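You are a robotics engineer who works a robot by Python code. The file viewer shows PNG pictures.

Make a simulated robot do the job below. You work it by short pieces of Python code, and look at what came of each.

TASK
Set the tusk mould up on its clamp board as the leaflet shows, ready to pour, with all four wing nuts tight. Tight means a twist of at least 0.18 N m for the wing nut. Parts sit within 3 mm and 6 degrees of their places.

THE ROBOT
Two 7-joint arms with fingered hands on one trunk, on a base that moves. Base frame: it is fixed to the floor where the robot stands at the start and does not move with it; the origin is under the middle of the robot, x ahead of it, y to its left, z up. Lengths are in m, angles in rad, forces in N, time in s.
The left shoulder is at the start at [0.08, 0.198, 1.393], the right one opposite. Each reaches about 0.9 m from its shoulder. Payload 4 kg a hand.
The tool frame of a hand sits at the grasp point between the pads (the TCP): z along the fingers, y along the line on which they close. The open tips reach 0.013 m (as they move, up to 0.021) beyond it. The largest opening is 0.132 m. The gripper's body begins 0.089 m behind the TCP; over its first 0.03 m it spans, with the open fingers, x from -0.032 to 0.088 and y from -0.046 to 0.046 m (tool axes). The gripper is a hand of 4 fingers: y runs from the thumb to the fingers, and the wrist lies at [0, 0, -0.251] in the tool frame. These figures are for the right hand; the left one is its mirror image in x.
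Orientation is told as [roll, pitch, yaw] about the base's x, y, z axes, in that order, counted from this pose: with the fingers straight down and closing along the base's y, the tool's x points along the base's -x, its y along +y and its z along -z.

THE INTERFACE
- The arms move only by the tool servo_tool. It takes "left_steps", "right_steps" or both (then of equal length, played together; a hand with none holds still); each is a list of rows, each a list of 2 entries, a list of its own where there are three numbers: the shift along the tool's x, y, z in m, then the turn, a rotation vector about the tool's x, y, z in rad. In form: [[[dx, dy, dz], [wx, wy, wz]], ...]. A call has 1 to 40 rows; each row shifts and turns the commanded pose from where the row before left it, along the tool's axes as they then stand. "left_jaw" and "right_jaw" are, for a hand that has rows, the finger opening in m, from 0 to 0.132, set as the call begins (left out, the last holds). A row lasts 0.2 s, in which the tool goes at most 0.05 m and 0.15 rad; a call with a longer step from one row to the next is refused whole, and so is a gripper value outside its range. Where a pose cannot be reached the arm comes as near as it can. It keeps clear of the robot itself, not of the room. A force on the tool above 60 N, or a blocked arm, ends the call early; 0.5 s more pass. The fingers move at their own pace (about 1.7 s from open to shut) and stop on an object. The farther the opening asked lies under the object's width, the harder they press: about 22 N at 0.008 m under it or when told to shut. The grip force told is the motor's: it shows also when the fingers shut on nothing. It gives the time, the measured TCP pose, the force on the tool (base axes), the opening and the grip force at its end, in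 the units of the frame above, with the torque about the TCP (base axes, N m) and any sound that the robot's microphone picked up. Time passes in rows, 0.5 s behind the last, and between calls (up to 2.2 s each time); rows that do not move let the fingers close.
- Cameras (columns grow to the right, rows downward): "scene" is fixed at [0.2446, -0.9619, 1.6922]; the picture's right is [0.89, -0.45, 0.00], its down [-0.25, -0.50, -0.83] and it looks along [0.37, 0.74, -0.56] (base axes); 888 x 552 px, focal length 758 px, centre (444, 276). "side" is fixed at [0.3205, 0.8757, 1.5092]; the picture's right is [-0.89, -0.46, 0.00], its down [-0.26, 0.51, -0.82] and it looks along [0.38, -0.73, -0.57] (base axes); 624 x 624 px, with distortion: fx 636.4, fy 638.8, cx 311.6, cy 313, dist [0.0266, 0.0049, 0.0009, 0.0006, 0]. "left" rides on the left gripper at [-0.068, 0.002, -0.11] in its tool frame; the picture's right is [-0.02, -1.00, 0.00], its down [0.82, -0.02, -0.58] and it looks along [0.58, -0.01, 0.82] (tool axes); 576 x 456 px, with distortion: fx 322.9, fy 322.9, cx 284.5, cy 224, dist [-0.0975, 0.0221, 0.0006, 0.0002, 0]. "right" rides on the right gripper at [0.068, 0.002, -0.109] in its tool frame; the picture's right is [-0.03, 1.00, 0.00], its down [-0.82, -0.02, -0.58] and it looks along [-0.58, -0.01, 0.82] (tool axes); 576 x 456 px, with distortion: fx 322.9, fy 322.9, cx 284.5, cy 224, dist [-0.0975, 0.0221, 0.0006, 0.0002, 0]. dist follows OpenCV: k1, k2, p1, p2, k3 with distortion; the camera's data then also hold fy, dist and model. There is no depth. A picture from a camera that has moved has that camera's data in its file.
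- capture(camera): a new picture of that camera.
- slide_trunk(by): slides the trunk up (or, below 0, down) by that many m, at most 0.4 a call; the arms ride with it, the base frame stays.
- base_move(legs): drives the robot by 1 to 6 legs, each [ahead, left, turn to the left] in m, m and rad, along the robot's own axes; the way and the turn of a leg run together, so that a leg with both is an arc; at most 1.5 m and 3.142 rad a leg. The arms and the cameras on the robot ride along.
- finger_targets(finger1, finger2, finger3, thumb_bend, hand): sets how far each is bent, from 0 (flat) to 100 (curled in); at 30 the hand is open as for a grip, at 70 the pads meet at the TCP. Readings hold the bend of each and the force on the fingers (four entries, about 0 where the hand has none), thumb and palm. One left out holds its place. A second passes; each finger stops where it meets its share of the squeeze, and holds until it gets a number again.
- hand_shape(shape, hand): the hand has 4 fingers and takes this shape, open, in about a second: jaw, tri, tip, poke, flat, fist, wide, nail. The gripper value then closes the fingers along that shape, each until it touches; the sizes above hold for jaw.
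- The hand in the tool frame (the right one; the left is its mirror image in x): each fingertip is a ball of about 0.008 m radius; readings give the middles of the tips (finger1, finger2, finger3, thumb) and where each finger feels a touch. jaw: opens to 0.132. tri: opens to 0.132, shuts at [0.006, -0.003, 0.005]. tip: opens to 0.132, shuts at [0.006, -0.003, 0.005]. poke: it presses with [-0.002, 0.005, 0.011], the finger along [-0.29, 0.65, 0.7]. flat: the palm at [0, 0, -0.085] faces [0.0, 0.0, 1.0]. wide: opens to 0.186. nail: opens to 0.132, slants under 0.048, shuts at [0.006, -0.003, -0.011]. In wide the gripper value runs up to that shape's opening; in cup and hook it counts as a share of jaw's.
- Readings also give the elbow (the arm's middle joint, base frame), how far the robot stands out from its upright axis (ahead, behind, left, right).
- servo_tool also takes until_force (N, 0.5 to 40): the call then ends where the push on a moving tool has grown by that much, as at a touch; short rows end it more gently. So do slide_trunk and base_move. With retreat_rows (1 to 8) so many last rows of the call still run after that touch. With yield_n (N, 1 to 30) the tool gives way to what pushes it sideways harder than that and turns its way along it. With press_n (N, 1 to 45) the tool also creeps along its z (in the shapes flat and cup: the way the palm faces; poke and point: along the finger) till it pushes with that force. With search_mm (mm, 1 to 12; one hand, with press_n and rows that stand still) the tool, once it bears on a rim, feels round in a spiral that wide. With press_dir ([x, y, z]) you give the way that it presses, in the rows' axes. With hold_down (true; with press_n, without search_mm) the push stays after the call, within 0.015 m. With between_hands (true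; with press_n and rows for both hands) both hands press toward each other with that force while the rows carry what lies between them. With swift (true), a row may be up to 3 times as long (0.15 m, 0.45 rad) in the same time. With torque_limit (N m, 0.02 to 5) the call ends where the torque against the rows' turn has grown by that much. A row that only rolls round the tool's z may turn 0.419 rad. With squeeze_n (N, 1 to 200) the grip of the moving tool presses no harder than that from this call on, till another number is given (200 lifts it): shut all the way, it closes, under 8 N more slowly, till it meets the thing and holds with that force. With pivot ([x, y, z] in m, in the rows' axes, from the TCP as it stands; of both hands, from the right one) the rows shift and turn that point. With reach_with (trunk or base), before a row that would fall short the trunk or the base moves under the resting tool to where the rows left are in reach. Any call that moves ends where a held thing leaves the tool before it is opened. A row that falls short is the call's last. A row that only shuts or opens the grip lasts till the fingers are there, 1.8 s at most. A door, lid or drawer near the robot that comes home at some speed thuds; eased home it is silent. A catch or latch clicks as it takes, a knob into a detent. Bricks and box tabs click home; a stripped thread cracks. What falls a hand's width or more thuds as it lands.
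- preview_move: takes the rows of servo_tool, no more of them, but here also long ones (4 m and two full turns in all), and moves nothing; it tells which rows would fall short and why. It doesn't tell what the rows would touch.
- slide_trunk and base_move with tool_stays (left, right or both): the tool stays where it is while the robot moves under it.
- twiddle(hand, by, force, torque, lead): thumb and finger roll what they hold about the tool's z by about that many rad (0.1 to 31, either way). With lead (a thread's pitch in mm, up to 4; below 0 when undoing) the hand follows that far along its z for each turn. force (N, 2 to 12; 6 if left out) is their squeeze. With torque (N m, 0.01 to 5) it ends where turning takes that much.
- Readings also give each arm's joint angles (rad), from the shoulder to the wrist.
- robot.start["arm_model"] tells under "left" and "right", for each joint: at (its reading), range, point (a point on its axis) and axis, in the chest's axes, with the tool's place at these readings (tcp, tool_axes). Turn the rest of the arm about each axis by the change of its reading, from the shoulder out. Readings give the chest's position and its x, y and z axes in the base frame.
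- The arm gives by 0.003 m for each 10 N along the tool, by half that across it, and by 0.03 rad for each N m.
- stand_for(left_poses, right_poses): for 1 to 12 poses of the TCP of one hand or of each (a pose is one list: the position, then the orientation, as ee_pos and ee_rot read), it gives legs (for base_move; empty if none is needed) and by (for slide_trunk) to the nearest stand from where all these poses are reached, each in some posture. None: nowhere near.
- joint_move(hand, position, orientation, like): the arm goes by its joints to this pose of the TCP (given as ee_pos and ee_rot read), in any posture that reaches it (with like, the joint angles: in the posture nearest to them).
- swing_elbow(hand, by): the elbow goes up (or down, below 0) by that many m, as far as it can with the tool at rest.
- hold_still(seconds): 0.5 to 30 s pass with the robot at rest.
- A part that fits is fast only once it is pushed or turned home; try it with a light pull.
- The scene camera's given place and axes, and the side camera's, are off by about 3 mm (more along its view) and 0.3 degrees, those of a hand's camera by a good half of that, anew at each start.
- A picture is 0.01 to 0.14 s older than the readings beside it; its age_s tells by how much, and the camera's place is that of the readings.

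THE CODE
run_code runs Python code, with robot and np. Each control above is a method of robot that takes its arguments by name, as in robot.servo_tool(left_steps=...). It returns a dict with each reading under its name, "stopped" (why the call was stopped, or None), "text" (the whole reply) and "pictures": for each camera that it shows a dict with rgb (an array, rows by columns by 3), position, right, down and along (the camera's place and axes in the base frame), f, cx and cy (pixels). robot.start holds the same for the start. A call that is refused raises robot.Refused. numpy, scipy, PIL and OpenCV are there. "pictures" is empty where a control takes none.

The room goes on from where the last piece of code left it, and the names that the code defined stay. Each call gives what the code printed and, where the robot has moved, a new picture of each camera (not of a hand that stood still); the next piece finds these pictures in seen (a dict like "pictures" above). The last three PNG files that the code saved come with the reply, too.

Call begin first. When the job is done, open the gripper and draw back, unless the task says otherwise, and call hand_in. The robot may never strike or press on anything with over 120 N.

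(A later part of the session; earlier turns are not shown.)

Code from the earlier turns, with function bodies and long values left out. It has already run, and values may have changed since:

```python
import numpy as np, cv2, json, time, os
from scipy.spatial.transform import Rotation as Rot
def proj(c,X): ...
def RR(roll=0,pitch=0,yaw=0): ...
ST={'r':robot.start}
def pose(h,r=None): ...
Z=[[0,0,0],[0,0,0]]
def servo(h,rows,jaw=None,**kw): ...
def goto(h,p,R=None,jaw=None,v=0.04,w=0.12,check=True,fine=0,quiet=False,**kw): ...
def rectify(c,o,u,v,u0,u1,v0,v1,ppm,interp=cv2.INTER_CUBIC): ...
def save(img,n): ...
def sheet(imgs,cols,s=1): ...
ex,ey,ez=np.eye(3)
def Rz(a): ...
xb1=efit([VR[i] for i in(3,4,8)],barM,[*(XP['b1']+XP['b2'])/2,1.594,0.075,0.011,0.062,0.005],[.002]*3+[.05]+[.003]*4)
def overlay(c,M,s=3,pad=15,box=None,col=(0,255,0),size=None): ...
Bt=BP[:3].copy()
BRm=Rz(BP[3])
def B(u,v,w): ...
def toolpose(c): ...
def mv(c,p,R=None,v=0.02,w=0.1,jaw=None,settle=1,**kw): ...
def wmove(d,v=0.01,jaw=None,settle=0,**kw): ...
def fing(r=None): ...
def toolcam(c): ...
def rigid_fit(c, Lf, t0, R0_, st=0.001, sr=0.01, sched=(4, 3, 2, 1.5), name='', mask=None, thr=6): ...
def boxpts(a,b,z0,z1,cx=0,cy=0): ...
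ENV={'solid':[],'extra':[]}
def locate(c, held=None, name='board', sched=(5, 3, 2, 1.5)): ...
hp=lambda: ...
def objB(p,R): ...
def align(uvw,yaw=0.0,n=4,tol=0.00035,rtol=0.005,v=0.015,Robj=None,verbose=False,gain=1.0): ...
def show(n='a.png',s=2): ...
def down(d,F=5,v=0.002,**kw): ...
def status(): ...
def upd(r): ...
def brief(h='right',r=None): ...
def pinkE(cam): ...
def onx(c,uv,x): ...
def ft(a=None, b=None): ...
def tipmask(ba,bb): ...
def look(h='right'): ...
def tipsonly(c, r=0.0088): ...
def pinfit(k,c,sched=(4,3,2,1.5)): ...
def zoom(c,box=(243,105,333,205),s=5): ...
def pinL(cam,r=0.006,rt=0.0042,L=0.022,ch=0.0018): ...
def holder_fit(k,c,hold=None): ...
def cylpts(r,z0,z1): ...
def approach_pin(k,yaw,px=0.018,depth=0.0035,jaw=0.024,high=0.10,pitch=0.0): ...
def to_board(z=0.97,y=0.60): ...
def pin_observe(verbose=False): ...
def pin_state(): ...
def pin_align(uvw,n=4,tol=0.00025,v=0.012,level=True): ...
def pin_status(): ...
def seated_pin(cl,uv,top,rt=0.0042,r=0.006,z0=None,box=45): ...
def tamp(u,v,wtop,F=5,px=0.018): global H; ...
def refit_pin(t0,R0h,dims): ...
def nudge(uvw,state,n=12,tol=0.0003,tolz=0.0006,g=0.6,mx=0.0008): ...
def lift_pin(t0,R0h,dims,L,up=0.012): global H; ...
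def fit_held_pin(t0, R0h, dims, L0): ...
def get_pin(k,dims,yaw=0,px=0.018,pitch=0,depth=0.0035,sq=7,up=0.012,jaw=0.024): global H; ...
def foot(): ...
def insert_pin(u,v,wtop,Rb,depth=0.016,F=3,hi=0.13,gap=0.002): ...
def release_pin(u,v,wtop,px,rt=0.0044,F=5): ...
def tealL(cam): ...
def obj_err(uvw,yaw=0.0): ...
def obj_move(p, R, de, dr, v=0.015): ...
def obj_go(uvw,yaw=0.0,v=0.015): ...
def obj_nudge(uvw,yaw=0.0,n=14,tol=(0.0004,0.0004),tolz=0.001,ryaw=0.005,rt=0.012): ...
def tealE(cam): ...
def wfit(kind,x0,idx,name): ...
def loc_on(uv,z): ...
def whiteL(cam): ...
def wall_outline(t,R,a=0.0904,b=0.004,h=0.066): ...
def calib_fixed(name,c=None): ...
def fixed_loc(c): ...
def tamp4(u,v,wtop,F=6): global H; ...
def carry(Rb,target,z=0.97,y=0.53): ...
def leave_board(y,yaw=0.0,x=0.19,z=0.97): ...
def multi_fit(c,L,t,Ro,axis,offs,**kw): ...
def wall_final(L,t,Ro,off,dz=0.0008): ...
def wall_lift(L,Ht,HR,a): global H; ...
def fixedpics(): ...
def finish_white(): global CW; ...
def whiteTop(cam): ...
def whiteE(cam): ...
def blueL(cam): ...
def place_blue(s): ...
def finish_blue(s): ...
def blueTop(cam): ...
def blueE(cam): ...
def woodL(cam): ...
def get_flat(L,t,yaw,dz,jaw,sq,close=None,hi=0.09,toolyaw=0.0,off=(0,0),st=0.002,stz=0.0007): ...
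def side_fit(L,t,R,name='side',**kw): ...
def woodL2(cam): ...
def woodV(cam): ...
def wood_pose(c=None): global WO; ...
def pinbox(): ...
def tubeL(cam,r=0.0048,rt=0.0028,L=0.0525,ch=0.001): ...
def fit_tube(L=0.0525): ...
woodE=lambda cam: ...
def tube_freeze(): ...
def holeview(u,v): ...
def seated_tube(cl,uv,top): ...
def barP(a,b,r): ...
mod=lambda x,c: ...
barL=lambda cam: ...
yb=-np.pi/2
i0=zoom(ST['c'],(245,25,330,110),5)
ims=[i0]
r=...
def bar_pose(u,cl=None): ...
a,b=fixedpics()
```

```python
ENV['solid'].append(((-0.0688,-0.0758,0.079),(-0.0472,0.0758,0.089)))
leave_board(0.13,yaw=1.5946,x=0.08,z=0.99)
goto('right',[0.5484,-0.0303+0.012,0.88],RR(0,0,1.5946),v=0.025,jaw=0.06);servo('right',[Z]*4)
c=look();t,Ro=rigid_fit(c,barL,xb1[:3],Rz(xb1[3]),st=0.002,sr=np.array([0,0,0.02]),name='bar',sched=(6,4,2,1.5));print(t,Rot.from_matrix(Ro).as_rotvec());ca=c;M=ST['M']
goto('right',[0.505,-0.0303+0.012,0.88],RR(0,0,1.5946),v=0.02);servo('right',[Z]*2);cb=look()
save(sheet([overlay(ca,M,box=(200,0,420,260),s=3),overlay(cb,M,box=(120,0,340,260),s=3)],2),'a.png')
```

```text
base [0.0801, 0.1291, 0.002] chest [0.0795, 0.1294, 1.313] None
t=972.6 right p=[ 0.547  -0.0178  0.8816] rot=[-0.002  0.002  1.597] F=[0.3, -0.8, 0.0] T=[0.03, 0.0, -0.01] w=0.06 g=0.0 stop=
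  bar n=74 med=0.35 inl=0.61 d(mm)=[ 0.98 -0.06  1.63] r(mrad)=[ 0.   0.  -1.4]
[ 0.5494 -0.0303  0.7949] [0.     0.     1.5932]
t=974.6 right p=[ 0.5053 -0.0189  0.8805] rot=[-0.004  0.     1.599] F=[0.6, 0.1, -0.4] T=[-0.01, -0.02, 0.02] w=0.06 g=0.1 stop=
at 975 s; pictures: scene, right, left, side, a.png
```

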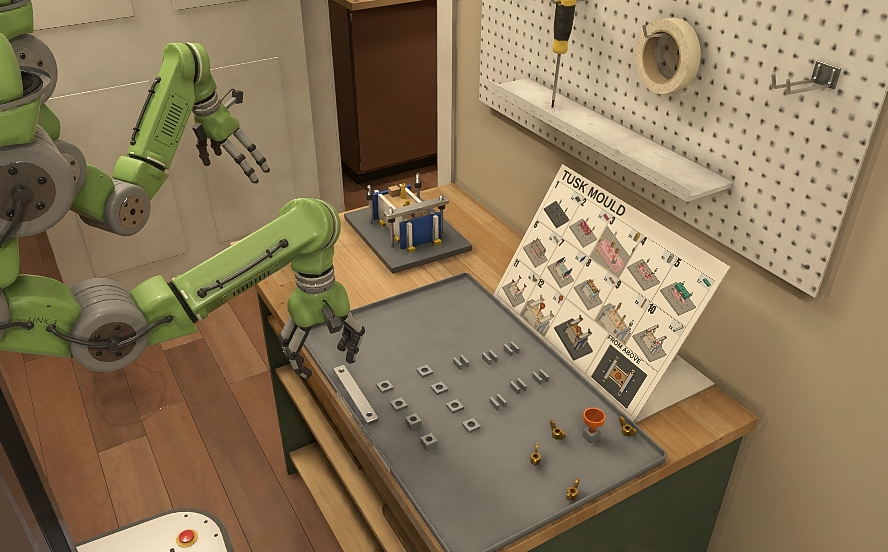

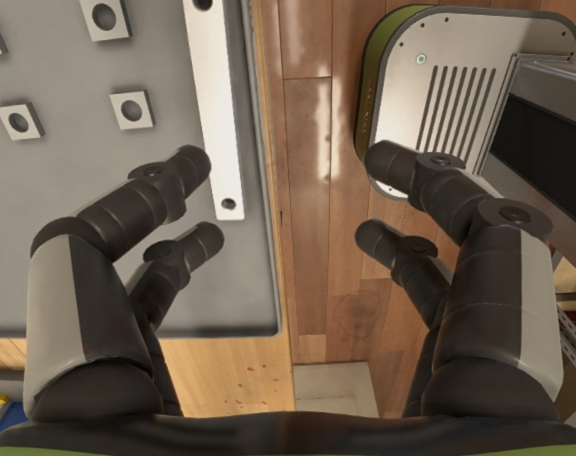

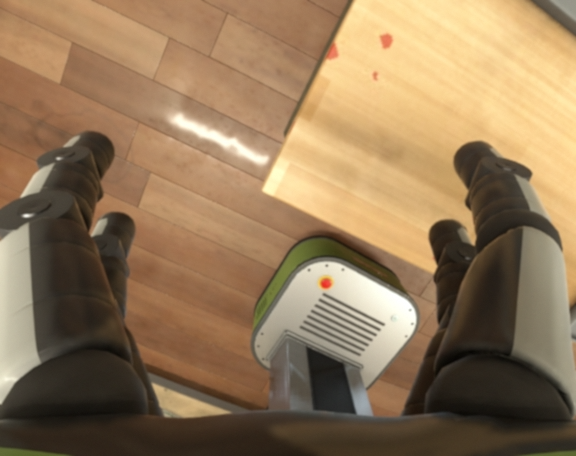

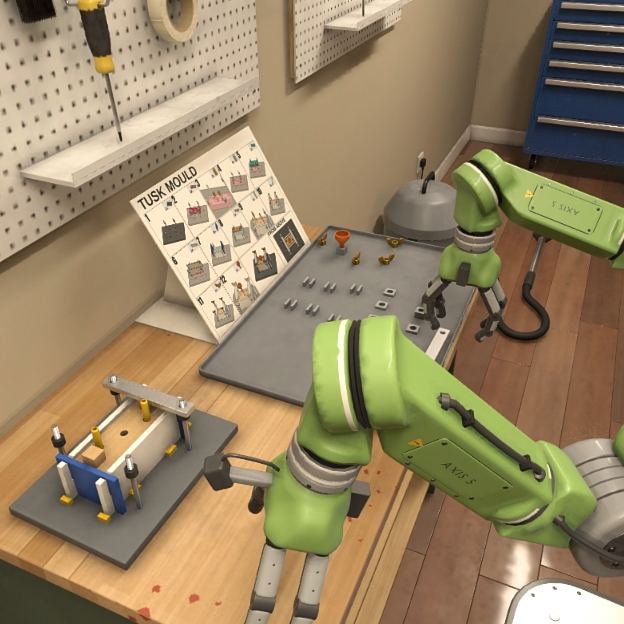

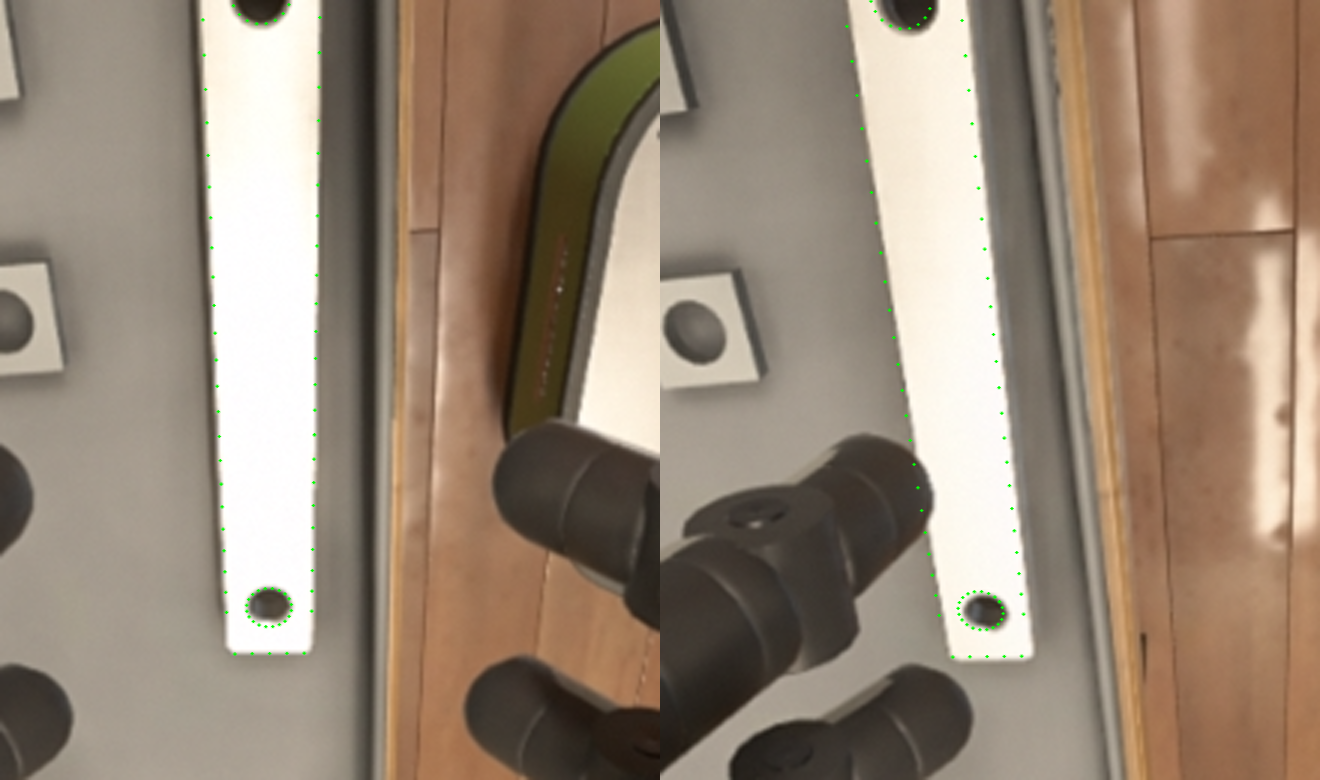

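```python
def prof(c,z,y,x0=0.505,x1=0.60):
    xs=np.arange(x0,x1,0.0001);ys=np.linspace(y-0.004,y+0.004,9)
    X=np.array([[x,yy,z] for yy in ys for x in xs]);m=proj(c,X).astype(np.float32).reshape(len(ys),len(xs),2)
    return xs,cv2.remap(c['rgb'],m[...,0],m[...,1],cv2.INTER_CUBIC).astype(float).mean(0)
rows=[]
for z in(0.783,0.788,0.793,0.798):
    for c in(ca,cb):
        im=rectify(c,np.array([0,0,z]),ex,ey,0.505,0.605,-0.035,-0.027,12000);rows.append(im)
    rows.append(np.zeros((10,im.shape[1],3),np.uint8))
im=np.vstack(rows).copy()
for x in np.arange(0.51,0.605,0.01): cv2.line(im,(int((x-0.505)*12000),0),(int((x-0.505)*12000),15),(255,0,0),1);cv2.putText(im,'%.2f'%x,(int((x-0.505)*12000)+2,25),0,0.4,(255,0,0))
save(im,'a.png')
```

```text
at 975 s; pictures: a.png
```

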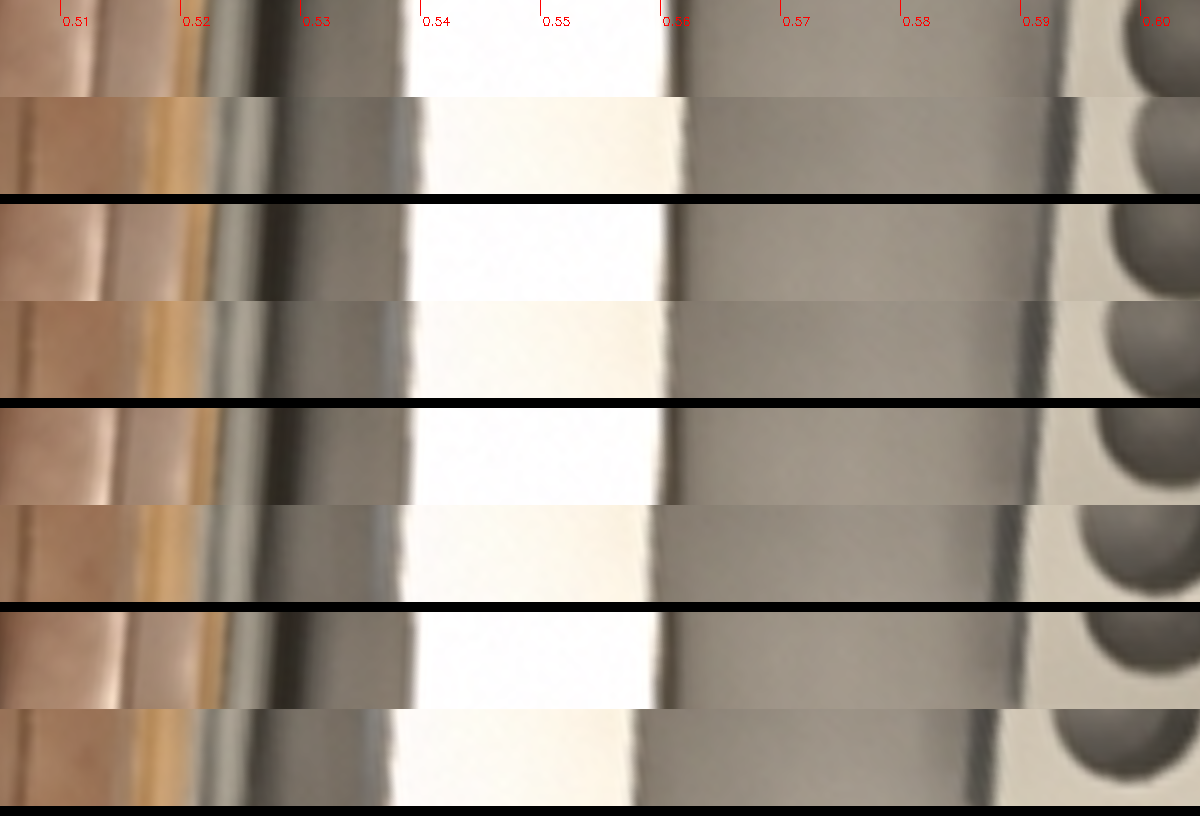

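```python
t=np.array([0.5492,-0.0303,0.7932])
Ht,HR=get_flat(barL,t,1.5935,dz=0.018,jaw=0.026,sq=16,off=(-0.012,-0.003),stz=0.0003)
fing()
r=down(0.012,F=1.5,v=0.001);fing();c=look();p,R=toolpose(c);print(p)
tb,Rb2=rigid_fit(c,barL,t,Rz(1.5935),st=np.array([0.002,0.002,0.0005]),sr=np.array([0,0,0.02]),name='bar',mask=tipsonly(c));print(tb,R.T@(tb-p))
save(overlay(c,ST['M'],box=(180,10,400,350),s=3),'a.png')
```

```text
part n=74 med=0.40 inl=0.57 d(mm)=[-1.33  0.62  1.51] r(mrad)=[0.  0.  0.6]
  part n=73 med=0.26 inl=0.67 d(mm)=[ 0.38 -0.13 -1.  ] r(mrad)=[ 0.   0.  -0.1]
t=980.5 right p=[ 0.5506 -0.041   0.8124] rot=[-0.002  0.002  1.593] F=[-0.31, 0.2, 0.19] T=[-0.01, -0.02, 0.03] w=0.0254 g=0.2 stop=
  part in tool [-13.5   3.2  18.9] inl 0.74
   fingers [0.0, 0.0, 0.0, 0.0, 0.1, 0.0] [[18.5, 21.1, 4.9], [-17.8, 19.3, 4.3], [-18.4, -20.3, 5.0], [18.3, -21.3, 5.3]]
t=984.2 right p=[ 0.5505 -0.0442  0.8089] rot=[-0.002  0.003  1.593] F=[1.0, 0.0, 1.2] T=[-0.04, 0.02, 0.05] w=0.0253 g=0.0 stop=stopped in row 7 (right hand): the force on the tool changed by as much as 
   fingers [1.4, 0.0, 0.0, 0.0, 0.0, 0.0] [[18.2, 20.1, 4.8], [-17.8, 19.3, 4.3], [-18.4, -20.3, 5.0], [18.3, -21.3, 5.3]]
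[ 0.5512 -0.0439  0.8087]
  bar n=90 med=0.31 inl=0.68 d(mm)=[-1.53 -1.01  1.91] r(mrad)=[0.  0.  2.4]
[ 0.5477 -0.0313  0.7951] [-0.0127  0.0033  0.0136]
at 984 s; pictures: scene, right, side, a.png
```

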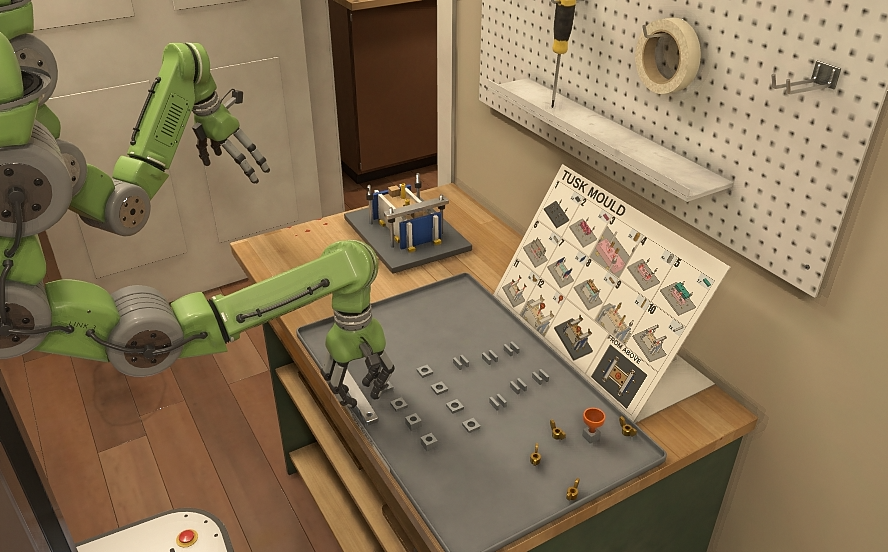

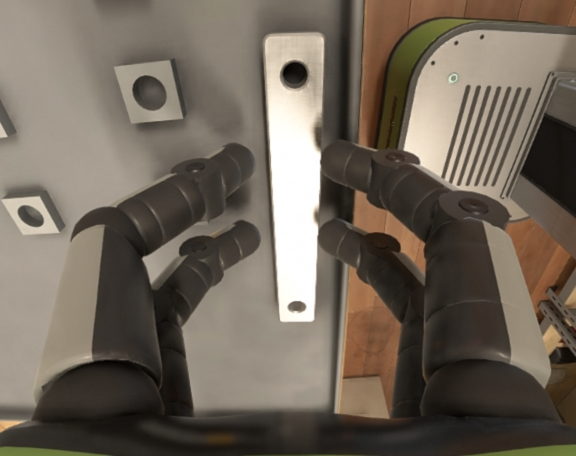

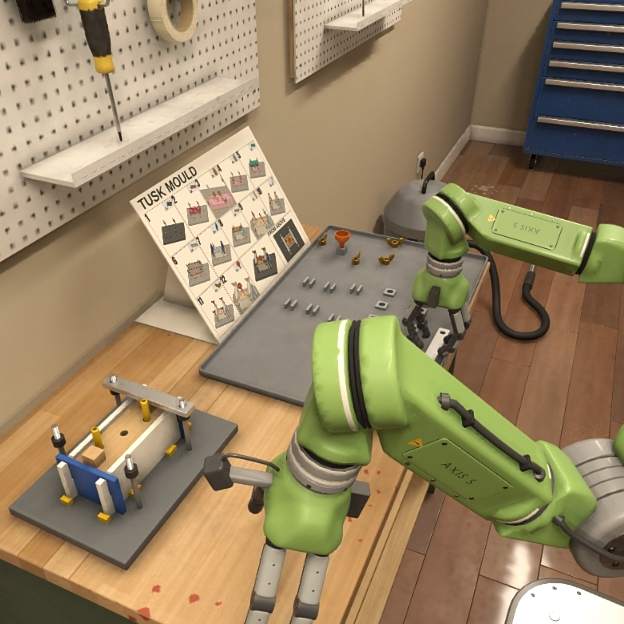

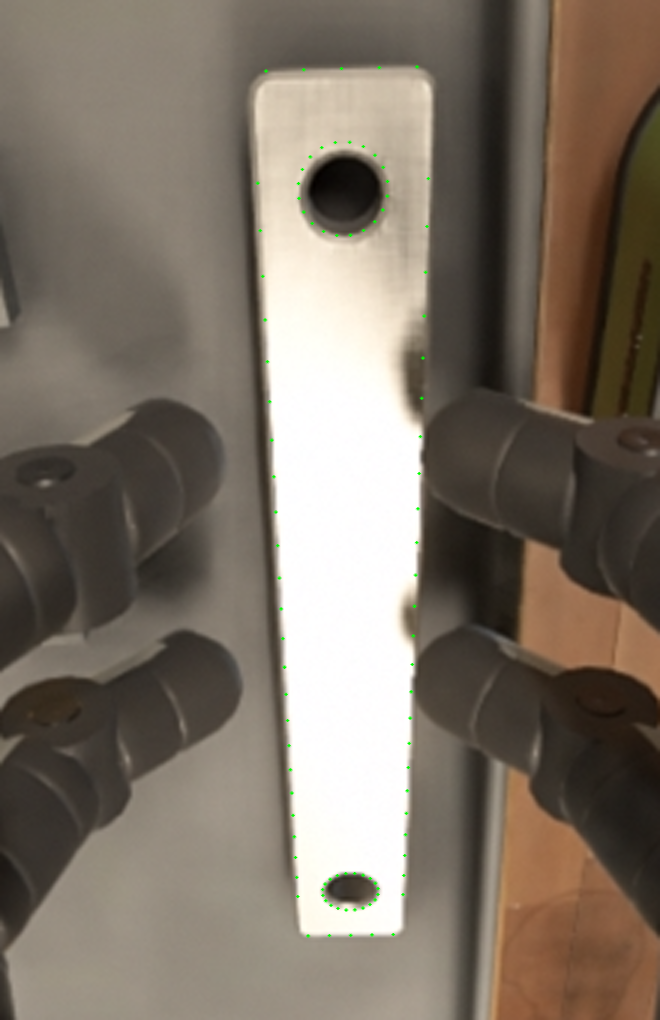

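```python
def barnow(t0=None):
    global tb,Rb2
    c=look();p,R=toolpose(c)
    tb,Rb2=rigid_fit(c,barL,tb if t0 is None else t0,Rb2,st=np.array([0.004,0.002,0.0005]),sr=np.array([0,0,0.03]),mask=tipsonly(c),sched=(12,8,4,2,1.5));print('bar',tb,Rot.from_matrix(Rb2).as_rotvec()[2],'in tool',np.round(R.T@(tb-p)*1e3,1),'tcp',p,'inl %.2f'%ST['fit']['inl'])
    return overlay(c,ST['M'],box=(180,10,400,350),s=2)
wmove([0,0,0.001],v=0.001);wmove([0.003,0,0],v=0.001,settle=1)
r=down(0.008,F=1.5,v=0.001);fing();i0=barnow()
p,R=pose('right');row=[(R.T@np.array([0.001,0,0])).tolist(),[0,0,0]]
servo('right',[row]*5,press_n=2.5);brief();fing();i1=barnow()
save(sheet([i0,i1],2),'a.png')
```

```text
t=987.2 right p=[ 0.5542 -0.043   0.8061] rot=[0.    0.003 1.59 ] F=[0.4, -0.7, 0.0] T=[0.0, 0.0, 0.0] w=0.0256 g=0.0 stop=stopped in row 5 (right hand): the force on the tool changed by as much as 
   fingers [0.3, 0.0, 0.1, 0.0, 0.0, 0.0] [[17.1, 20.6, 5.0], [-17.8, 19.3, 4.3], [-18.4, -20.3, 5.0], [18.3, -21.3, 5.3]]
bar [ 0.5491 -0.0304  0.7937] 1.5980492881532107 in tool [-12.5   5.8  11.9] tcp [ 0.5551 -0.0427  0.8056] inl 0.70
t=988.7 right p=[ 0.5587 -0.044   0.8042] rot=[0.    0.003 1.59 ] F=[-1.1, 1.0, 1.8] T=[0.01, 0.05, -0.01] w=0.0253 g=0.2 stop=
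   fingers [0.7, 1.6, 0.0, 0.1, 0.0, 0.1] [[18.2, 22.0, 5.3], [-17.7, 21.2, 6.2], [-18.4, -20.3, 5.0], [18.3, -21.3, 5.3]]
bar [ 0.5527 -0.031   0.7937] 1.6042278714933342 in tool [-12.9   6.6  10.5] tcp [ 0.5595 -0.0438  0.8043] inl 0.69
at 989 s; pictures: scene, right, side, a.png
```

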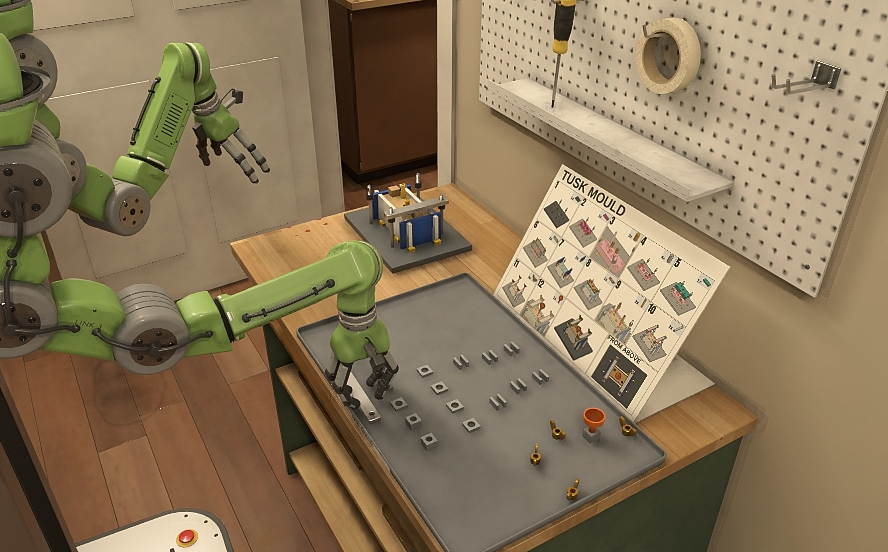

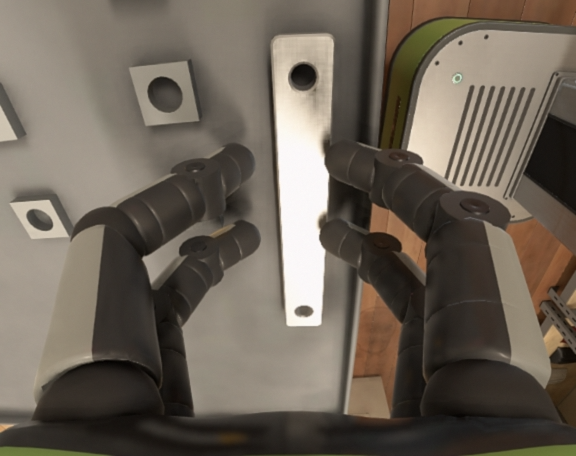

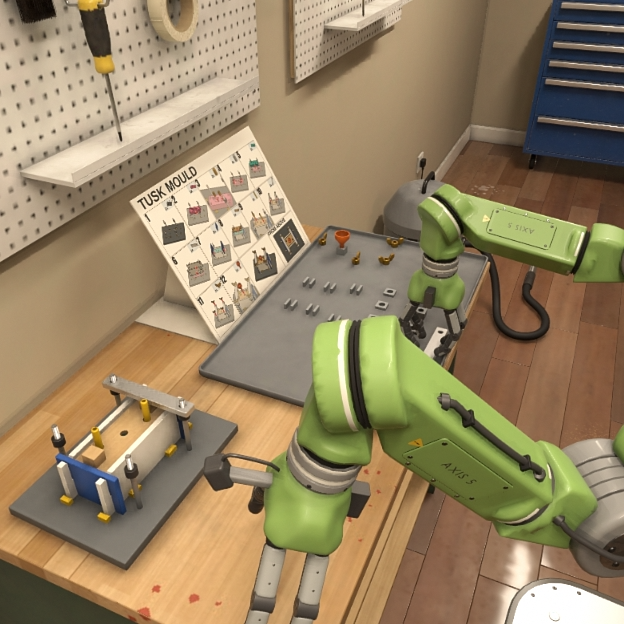

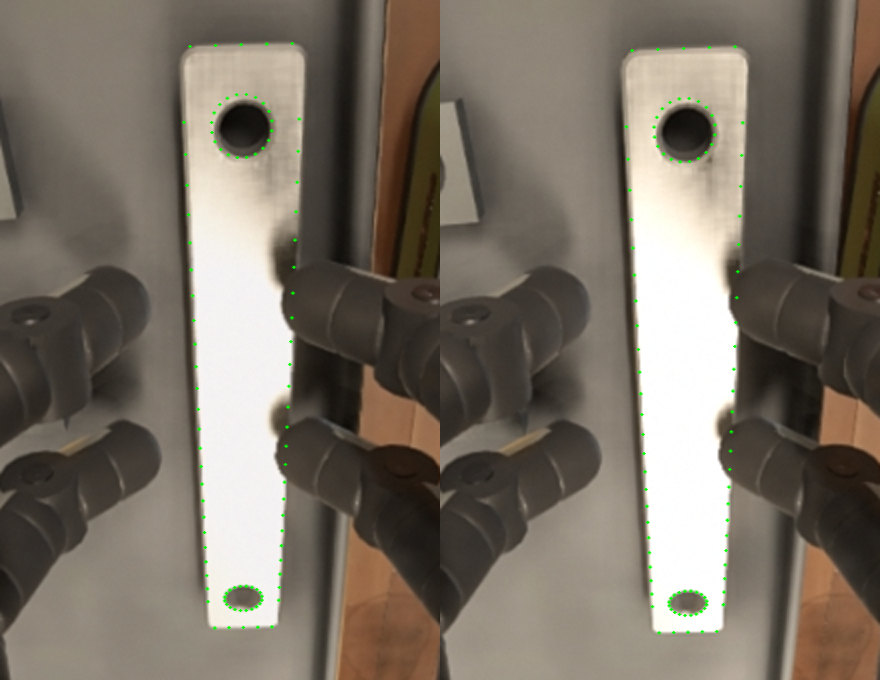

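```python
servo('right',[Z,Z],0.0205);brief();fing();i0=barnow(tb+[0.002,0,0])
d=0.563-tb[0];p,R=pose('right');n=int(d/0.001);row=[(R.T@np.array([d/n,0,0])).tolist(),[0,0,0]]
servo('right',[row]*n+[Z]);brief();fing();i1=barnow(tb+[d,0,0])
save(sheet([i0,i1],2),'a.png')
```

```text
t=989.8 right p=[ 0.5587 -0.0441  0.8042] rot=[-0.002  0.003  1.59 ] F=[-0.39, -0.2, 1.43] T=[0.03, 0.04, 0.0] w=0.0194 g=1.5 stop=
   fingers [0.0, 0.8, 0.4, 0.1, 0.3, 0.0] [[18.1, 11.6, 3.0], [-17.2, 12.6, 3.1], [-17.8, -14.0, 4.1], [18.2, -15.5, 4.3]]
bar [ 0.5571 -0.0305  0.7934] 1.5805192742795582 in tool [-13.5   2.2  10.7] tcp [ 0.5595 -0.0439  0.8042] inl 0.67
t=990.8 right p=[ 0.5603 -0.044   0.8042] rot=[-0.002  0.003  1.59 ] F=[0.4, -0.4, -0.1] T=[-0.03, -0.03, 0.02] w=0.0207 g=0.0 stop=stopped in row 3 (right hand): the held thing left the tool; the commanded 
   fingers [0.1, 0.1, 0.1, 0.0, 0.0, 0.0] [[18.1, 18.0, 5.1], [-17.4, 19.1, 5.3], [-18.2, -18.1, 4.1], [17.8, -18.4, 5.1]]
bar [ 0.56   -0.0308  0.7941] 1.6253907369779157 in tool [-12.6   0.2   9.9] tcp [ 0.5605 -0.0434  0.8041] inl 0.70
at 991 s; pictures: scene, right, side, a.png
```

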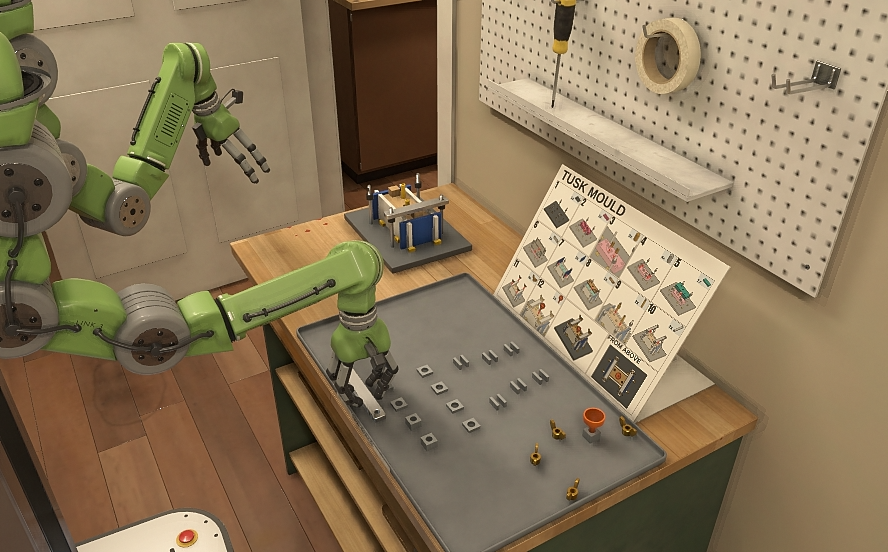

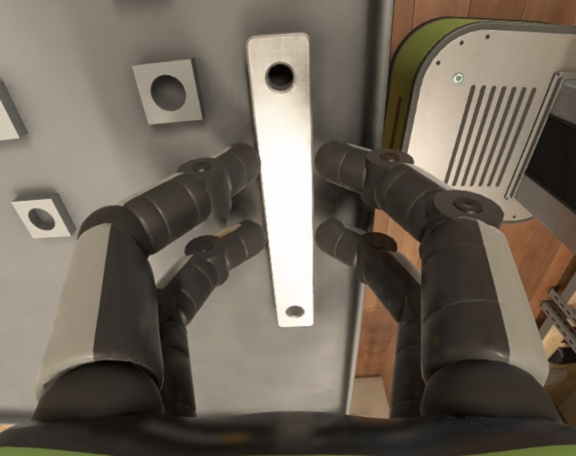

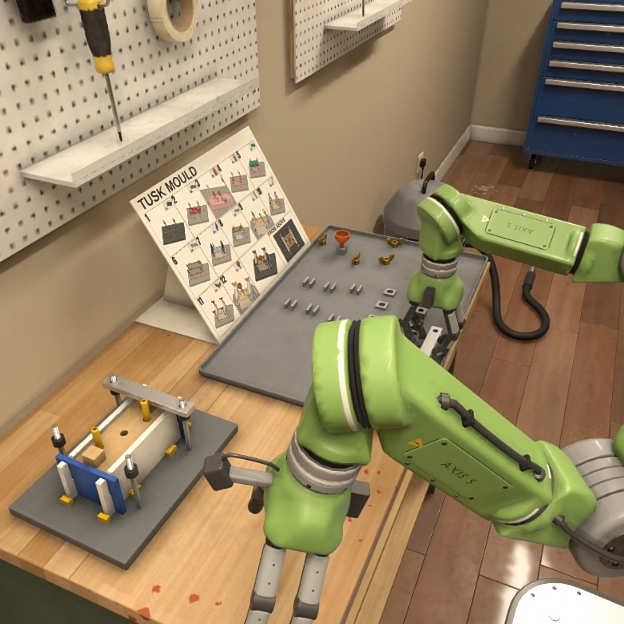

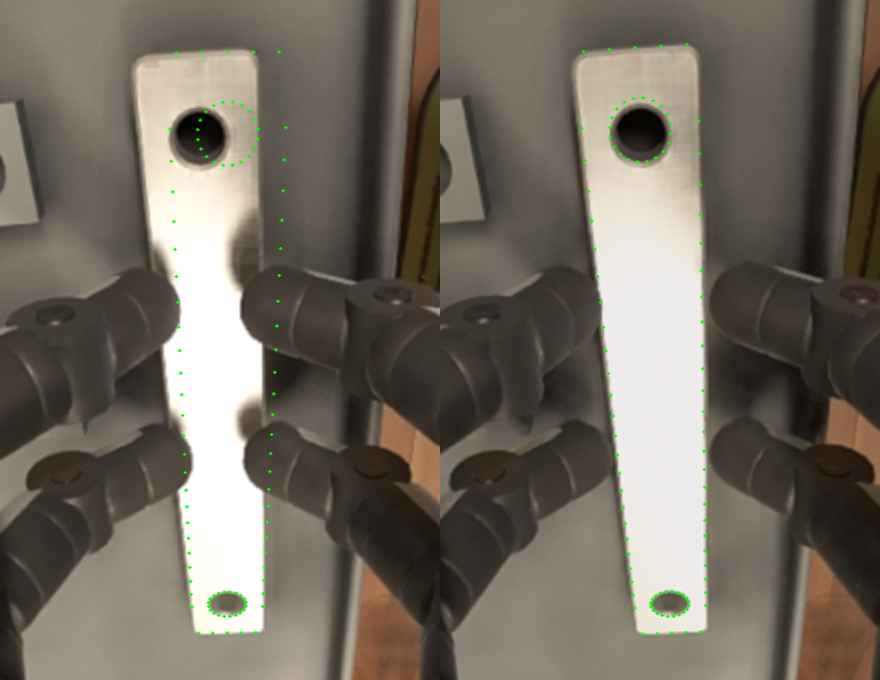

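```python
servo('right',[Z,Z],0.026);c=look();yb2=Rot.from_matrix(Rb2).as_rotvec()[2];Rt=RR(0,0,yb2)
mv(c,tb+Rb2@[-0.012,-0.002,0]+[0,0,0.010],Rt,v=0.002);barnow()
r=down(0.010,F=2.5,v=0.001);fing();i0=barnow();save(i0,'a.png')
```

```text
bar [ 0.5603 -0.0311  0.794 ] 1.6272957786608793 in tool [-12.7   2.1  10. ] tcp [ 0.5631 -0.0437  0.8041] inl 0.66
t=994.8 right p=[ 0.5636 -0.0434  0.7993] rot=[0.001 0.003 1.624] F=[0.9, -0.3, 0.7] T=[0.0, 0.02, -0.03] w=0.0263 g=0.1 stop=stopped in row 9 (right hand): the force on the tool changed by as much as 
   fingers [0.1, 0.3, 0.0, 0.0, 0.1, 0.0] [[18.5, 21.2, 5.3], [-18.2, 21.3, 4.9], [-18.0, -21.2, 4.4], [18.2, -20.9, 4.6]]
bar [ 0.5614 -0.0308  0.7947] 1.6280037140521775 in tool [-12.7   2.1   4.2] tcp [ 0.5642 -0.0434  0.799 ] inl 0.72
at 995 s; pictures: scene, right, side, a.png
```

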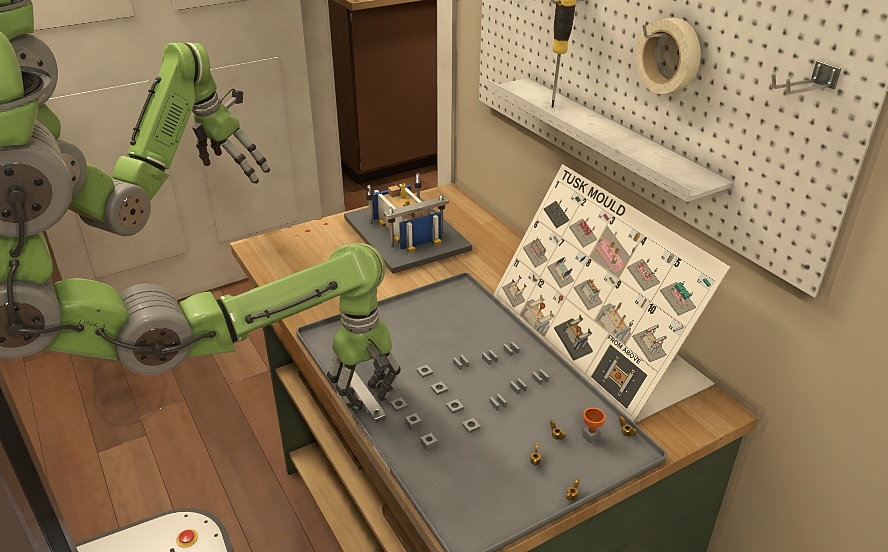

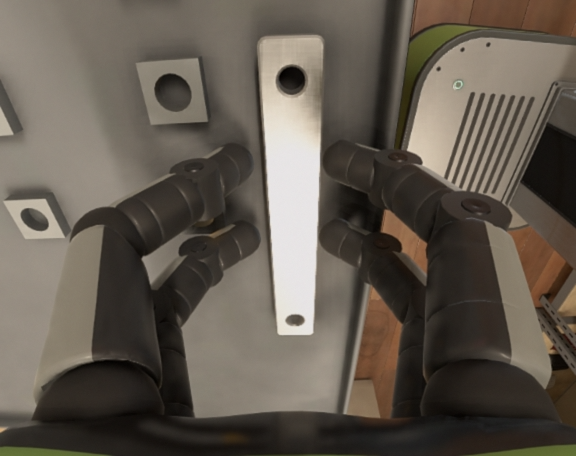

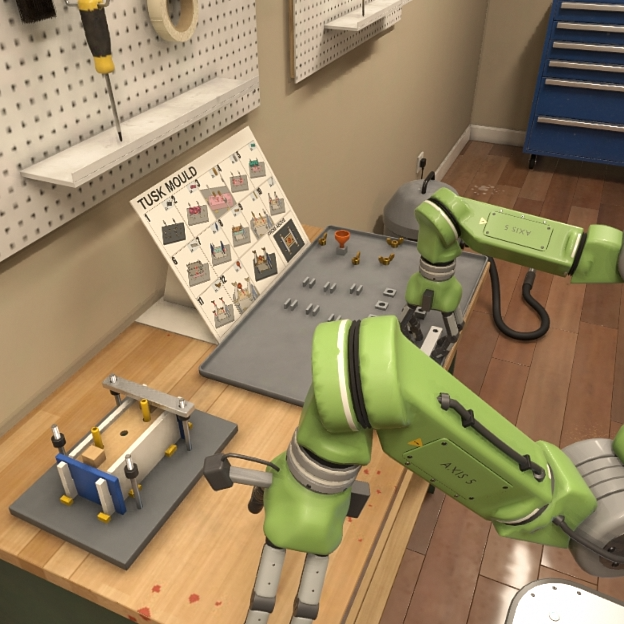

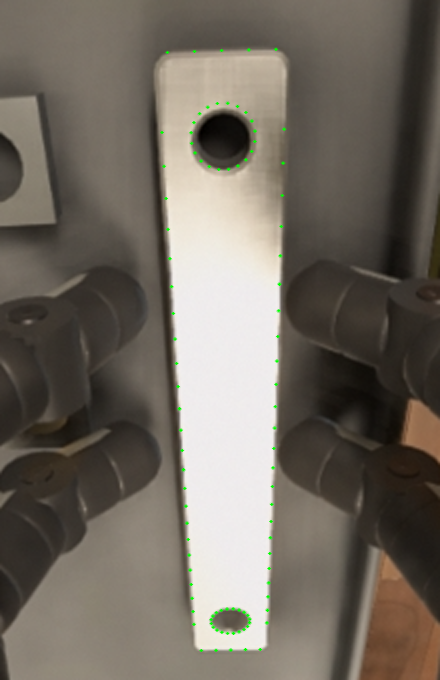

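```python
servo('right',[Z],0.012,squeeze_n=16);servo('right',[Z,Z,Z]);brief();fing()
wmove([0,0,0.008],v=0.002,settle=2);brief();wmove([0,0,0.07],v=0.01,settle=2);brief();fing()
c=look();cc=toolcam(c);cc['mask']=tipsonly(c)
t1,R1=rigid_fit(cc,barL,np.array([-0.0127,0,0.004]),Rot.from_rotvec([0,-np.pi,0]).as_matrix(),st=np.array([.001,.001,.001]),sr=np.array([0.002,0.008,0.01]),name='held',sched=(5,3,2,1.5))
H=dict(t=t1,R=R1,L=barL,pts=boxpts(0.076,0.011,-0.010,0),mask=cc['mask'],st=0.0002,sr=np.array([0.0003,0.001,0.002]),sched=(2,1.5))
print(H['t']*1e3,Rot.from_matrix(H['R']).as_rotvec());save(overlay(cc,ST['M'],box=(200,10,380,350),s=3),'b.png')
Rpi=RR(0,0,0.029+np.pi);print(np.round(Rot.from_matrix(BRm.T@Rpi@H['R']).as_rotvec(),3))
```

```text
t=996.5 right p=[ 0.563  -0.0428  0.7976] rot=[0.001 0.003 1.624] F=[-0.1, 0.13, -0.22] T=[0.01, 0.0, 0.02] w=0.0184 g=15.9 stop=
   fingers [13.2, 13.1, 13.0, 0.0, 13.7, 0.0] [[18.5, 16.8, 4.3], [-18.6, 17.2, 3.8], [-17.9, -15.9, 3.9], [18.6, -16.0, 4.0]]
t=997.9 right p=[ 0.5626 -0.0436  0.8066] rot=[0.001 0.003 1.624] F=[0.34, -0.13, -0.94] T=[-0.02, -0.02, 0.01] w=0.0184 g=16.4 stop=
t=999.8 right p=[ 0.5624 -0.0426  0.8757] rot=[0.001 0.003 1.624] F=[-0.15, -0.33, -0.87] T=[-0.01, -0.06, 0.02] w=0.0184 g=16.4 stop=
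   fingers [13.3, 13.0, 13.0, 0.0, 13.5, 0.0] [[18.5, 16.8, 4.3], [-18.6, 17.2, 3.8], [-17.9, -15.9, 3.9], [18.6, -16.0, 4.0]]
  held n=84 med=0.25 inl=0.82 d(mm)=[ 0.04  0.6  -0.63] r(mrad)=[-1.   1.9 -1.1]
[-12.6573   0.596    3.3747] [-0.0017 -3.1397  0.0015]
[-0.001  0.002  1.572]
at 1000 s; pictures: scene, right, side, b.png
```

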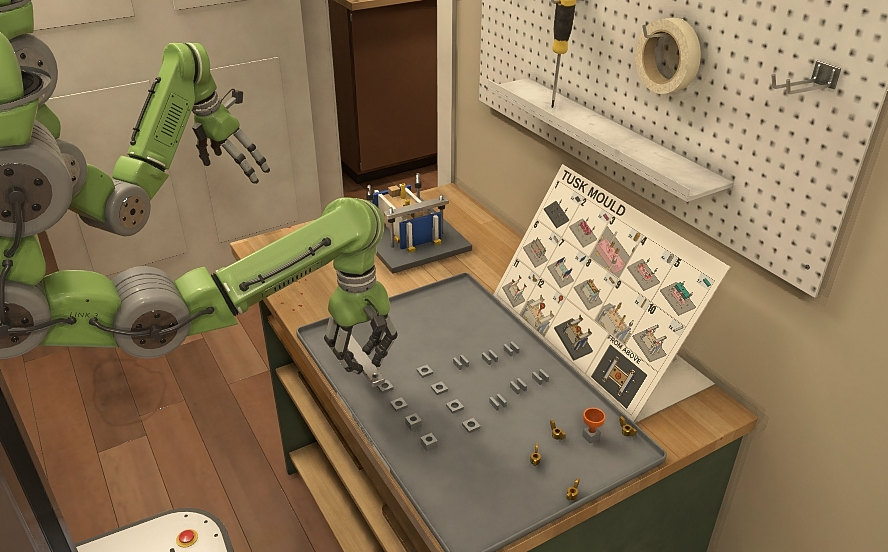

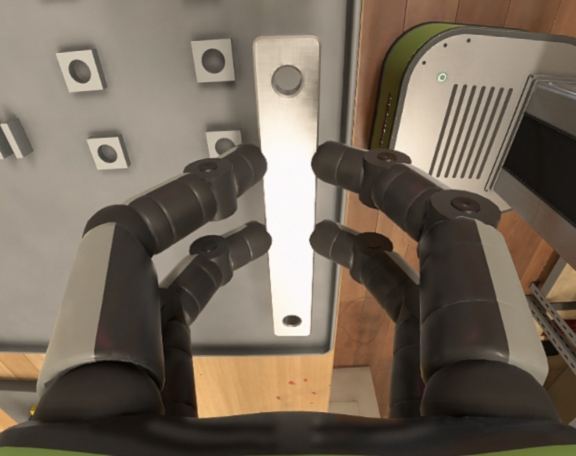

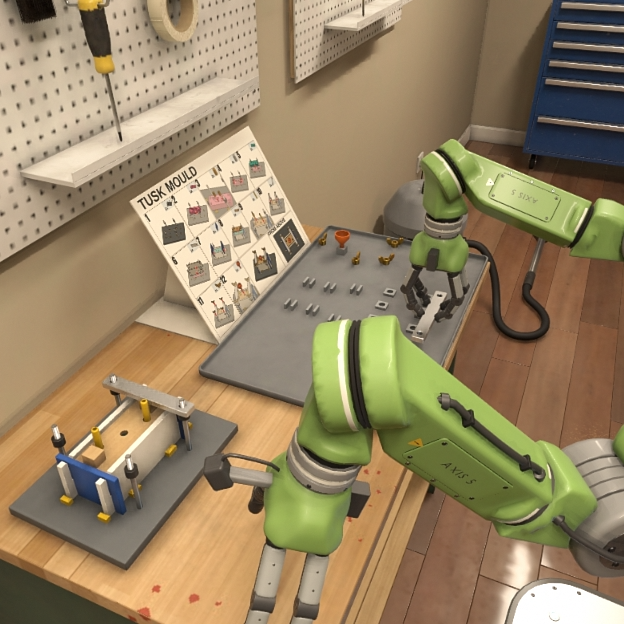

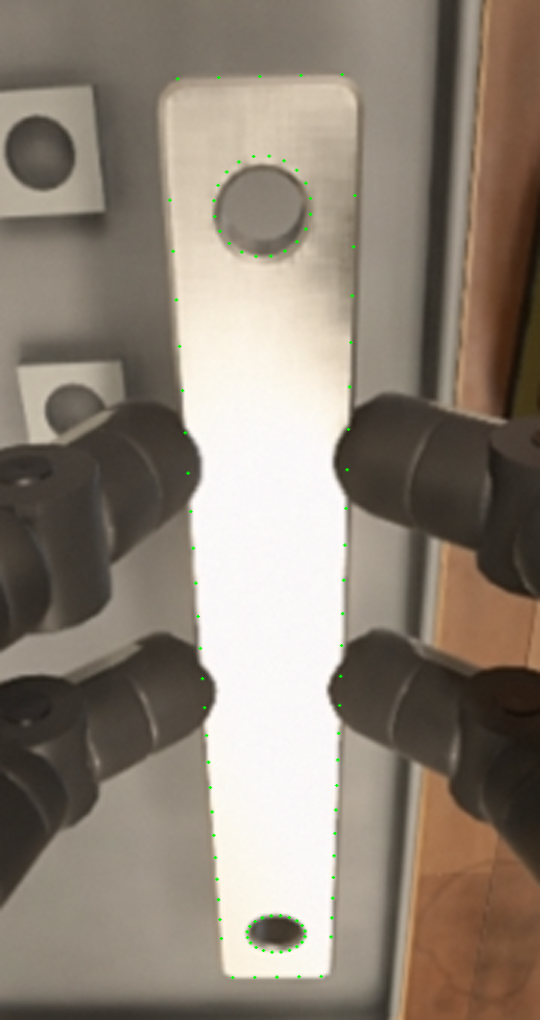

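```python
yb=np.pi/2
carry(Rpi,B(0.058,0,0.14)-Rpi@H['t'],z=0.99);print(ST['r']['right_joint angles'])
c=look();cc=toolcam(c);cc['mask']=H['mask']
H['t'],H['R']=rigid_fit(cc,barL,H['t']+[-0.0003,0,0],Rot.from_rotvec([0,0.005,0]).as_matrix()@H['R'],st=np.array([.001,.001,.0005]),sr=np.array([0.002,0.005,0.01]),name='held',sched=(2,1.5,1.5))
save(overlay(cc,ST['M'],box=(200,10,380,350),s=3),'b.png')
o=status();show()
```

```text
base [0.2239, 0.5312, -0.003] chest [0.2271, 0.5268, 1.3101] None
[-0.272, 0.656, 0.696, 0.393, 2.379, 2.169, -2.091]
  held n=80 med=0.12 inl=0.89 d(mm)=[-0.38  0.03  0.52] r(mrad)=[-0.2 20.8 12.9]
  obj at mm [ 59.69  -1.71 139.3 ] rot [ -12.8   28.2 1561.9] held t [-13.4   0.6   4. ] F [0.1, -0.5, -0.6] inl 0.71
at 1011 s; pictures: scene, right, left, side, b.png, a.png
```

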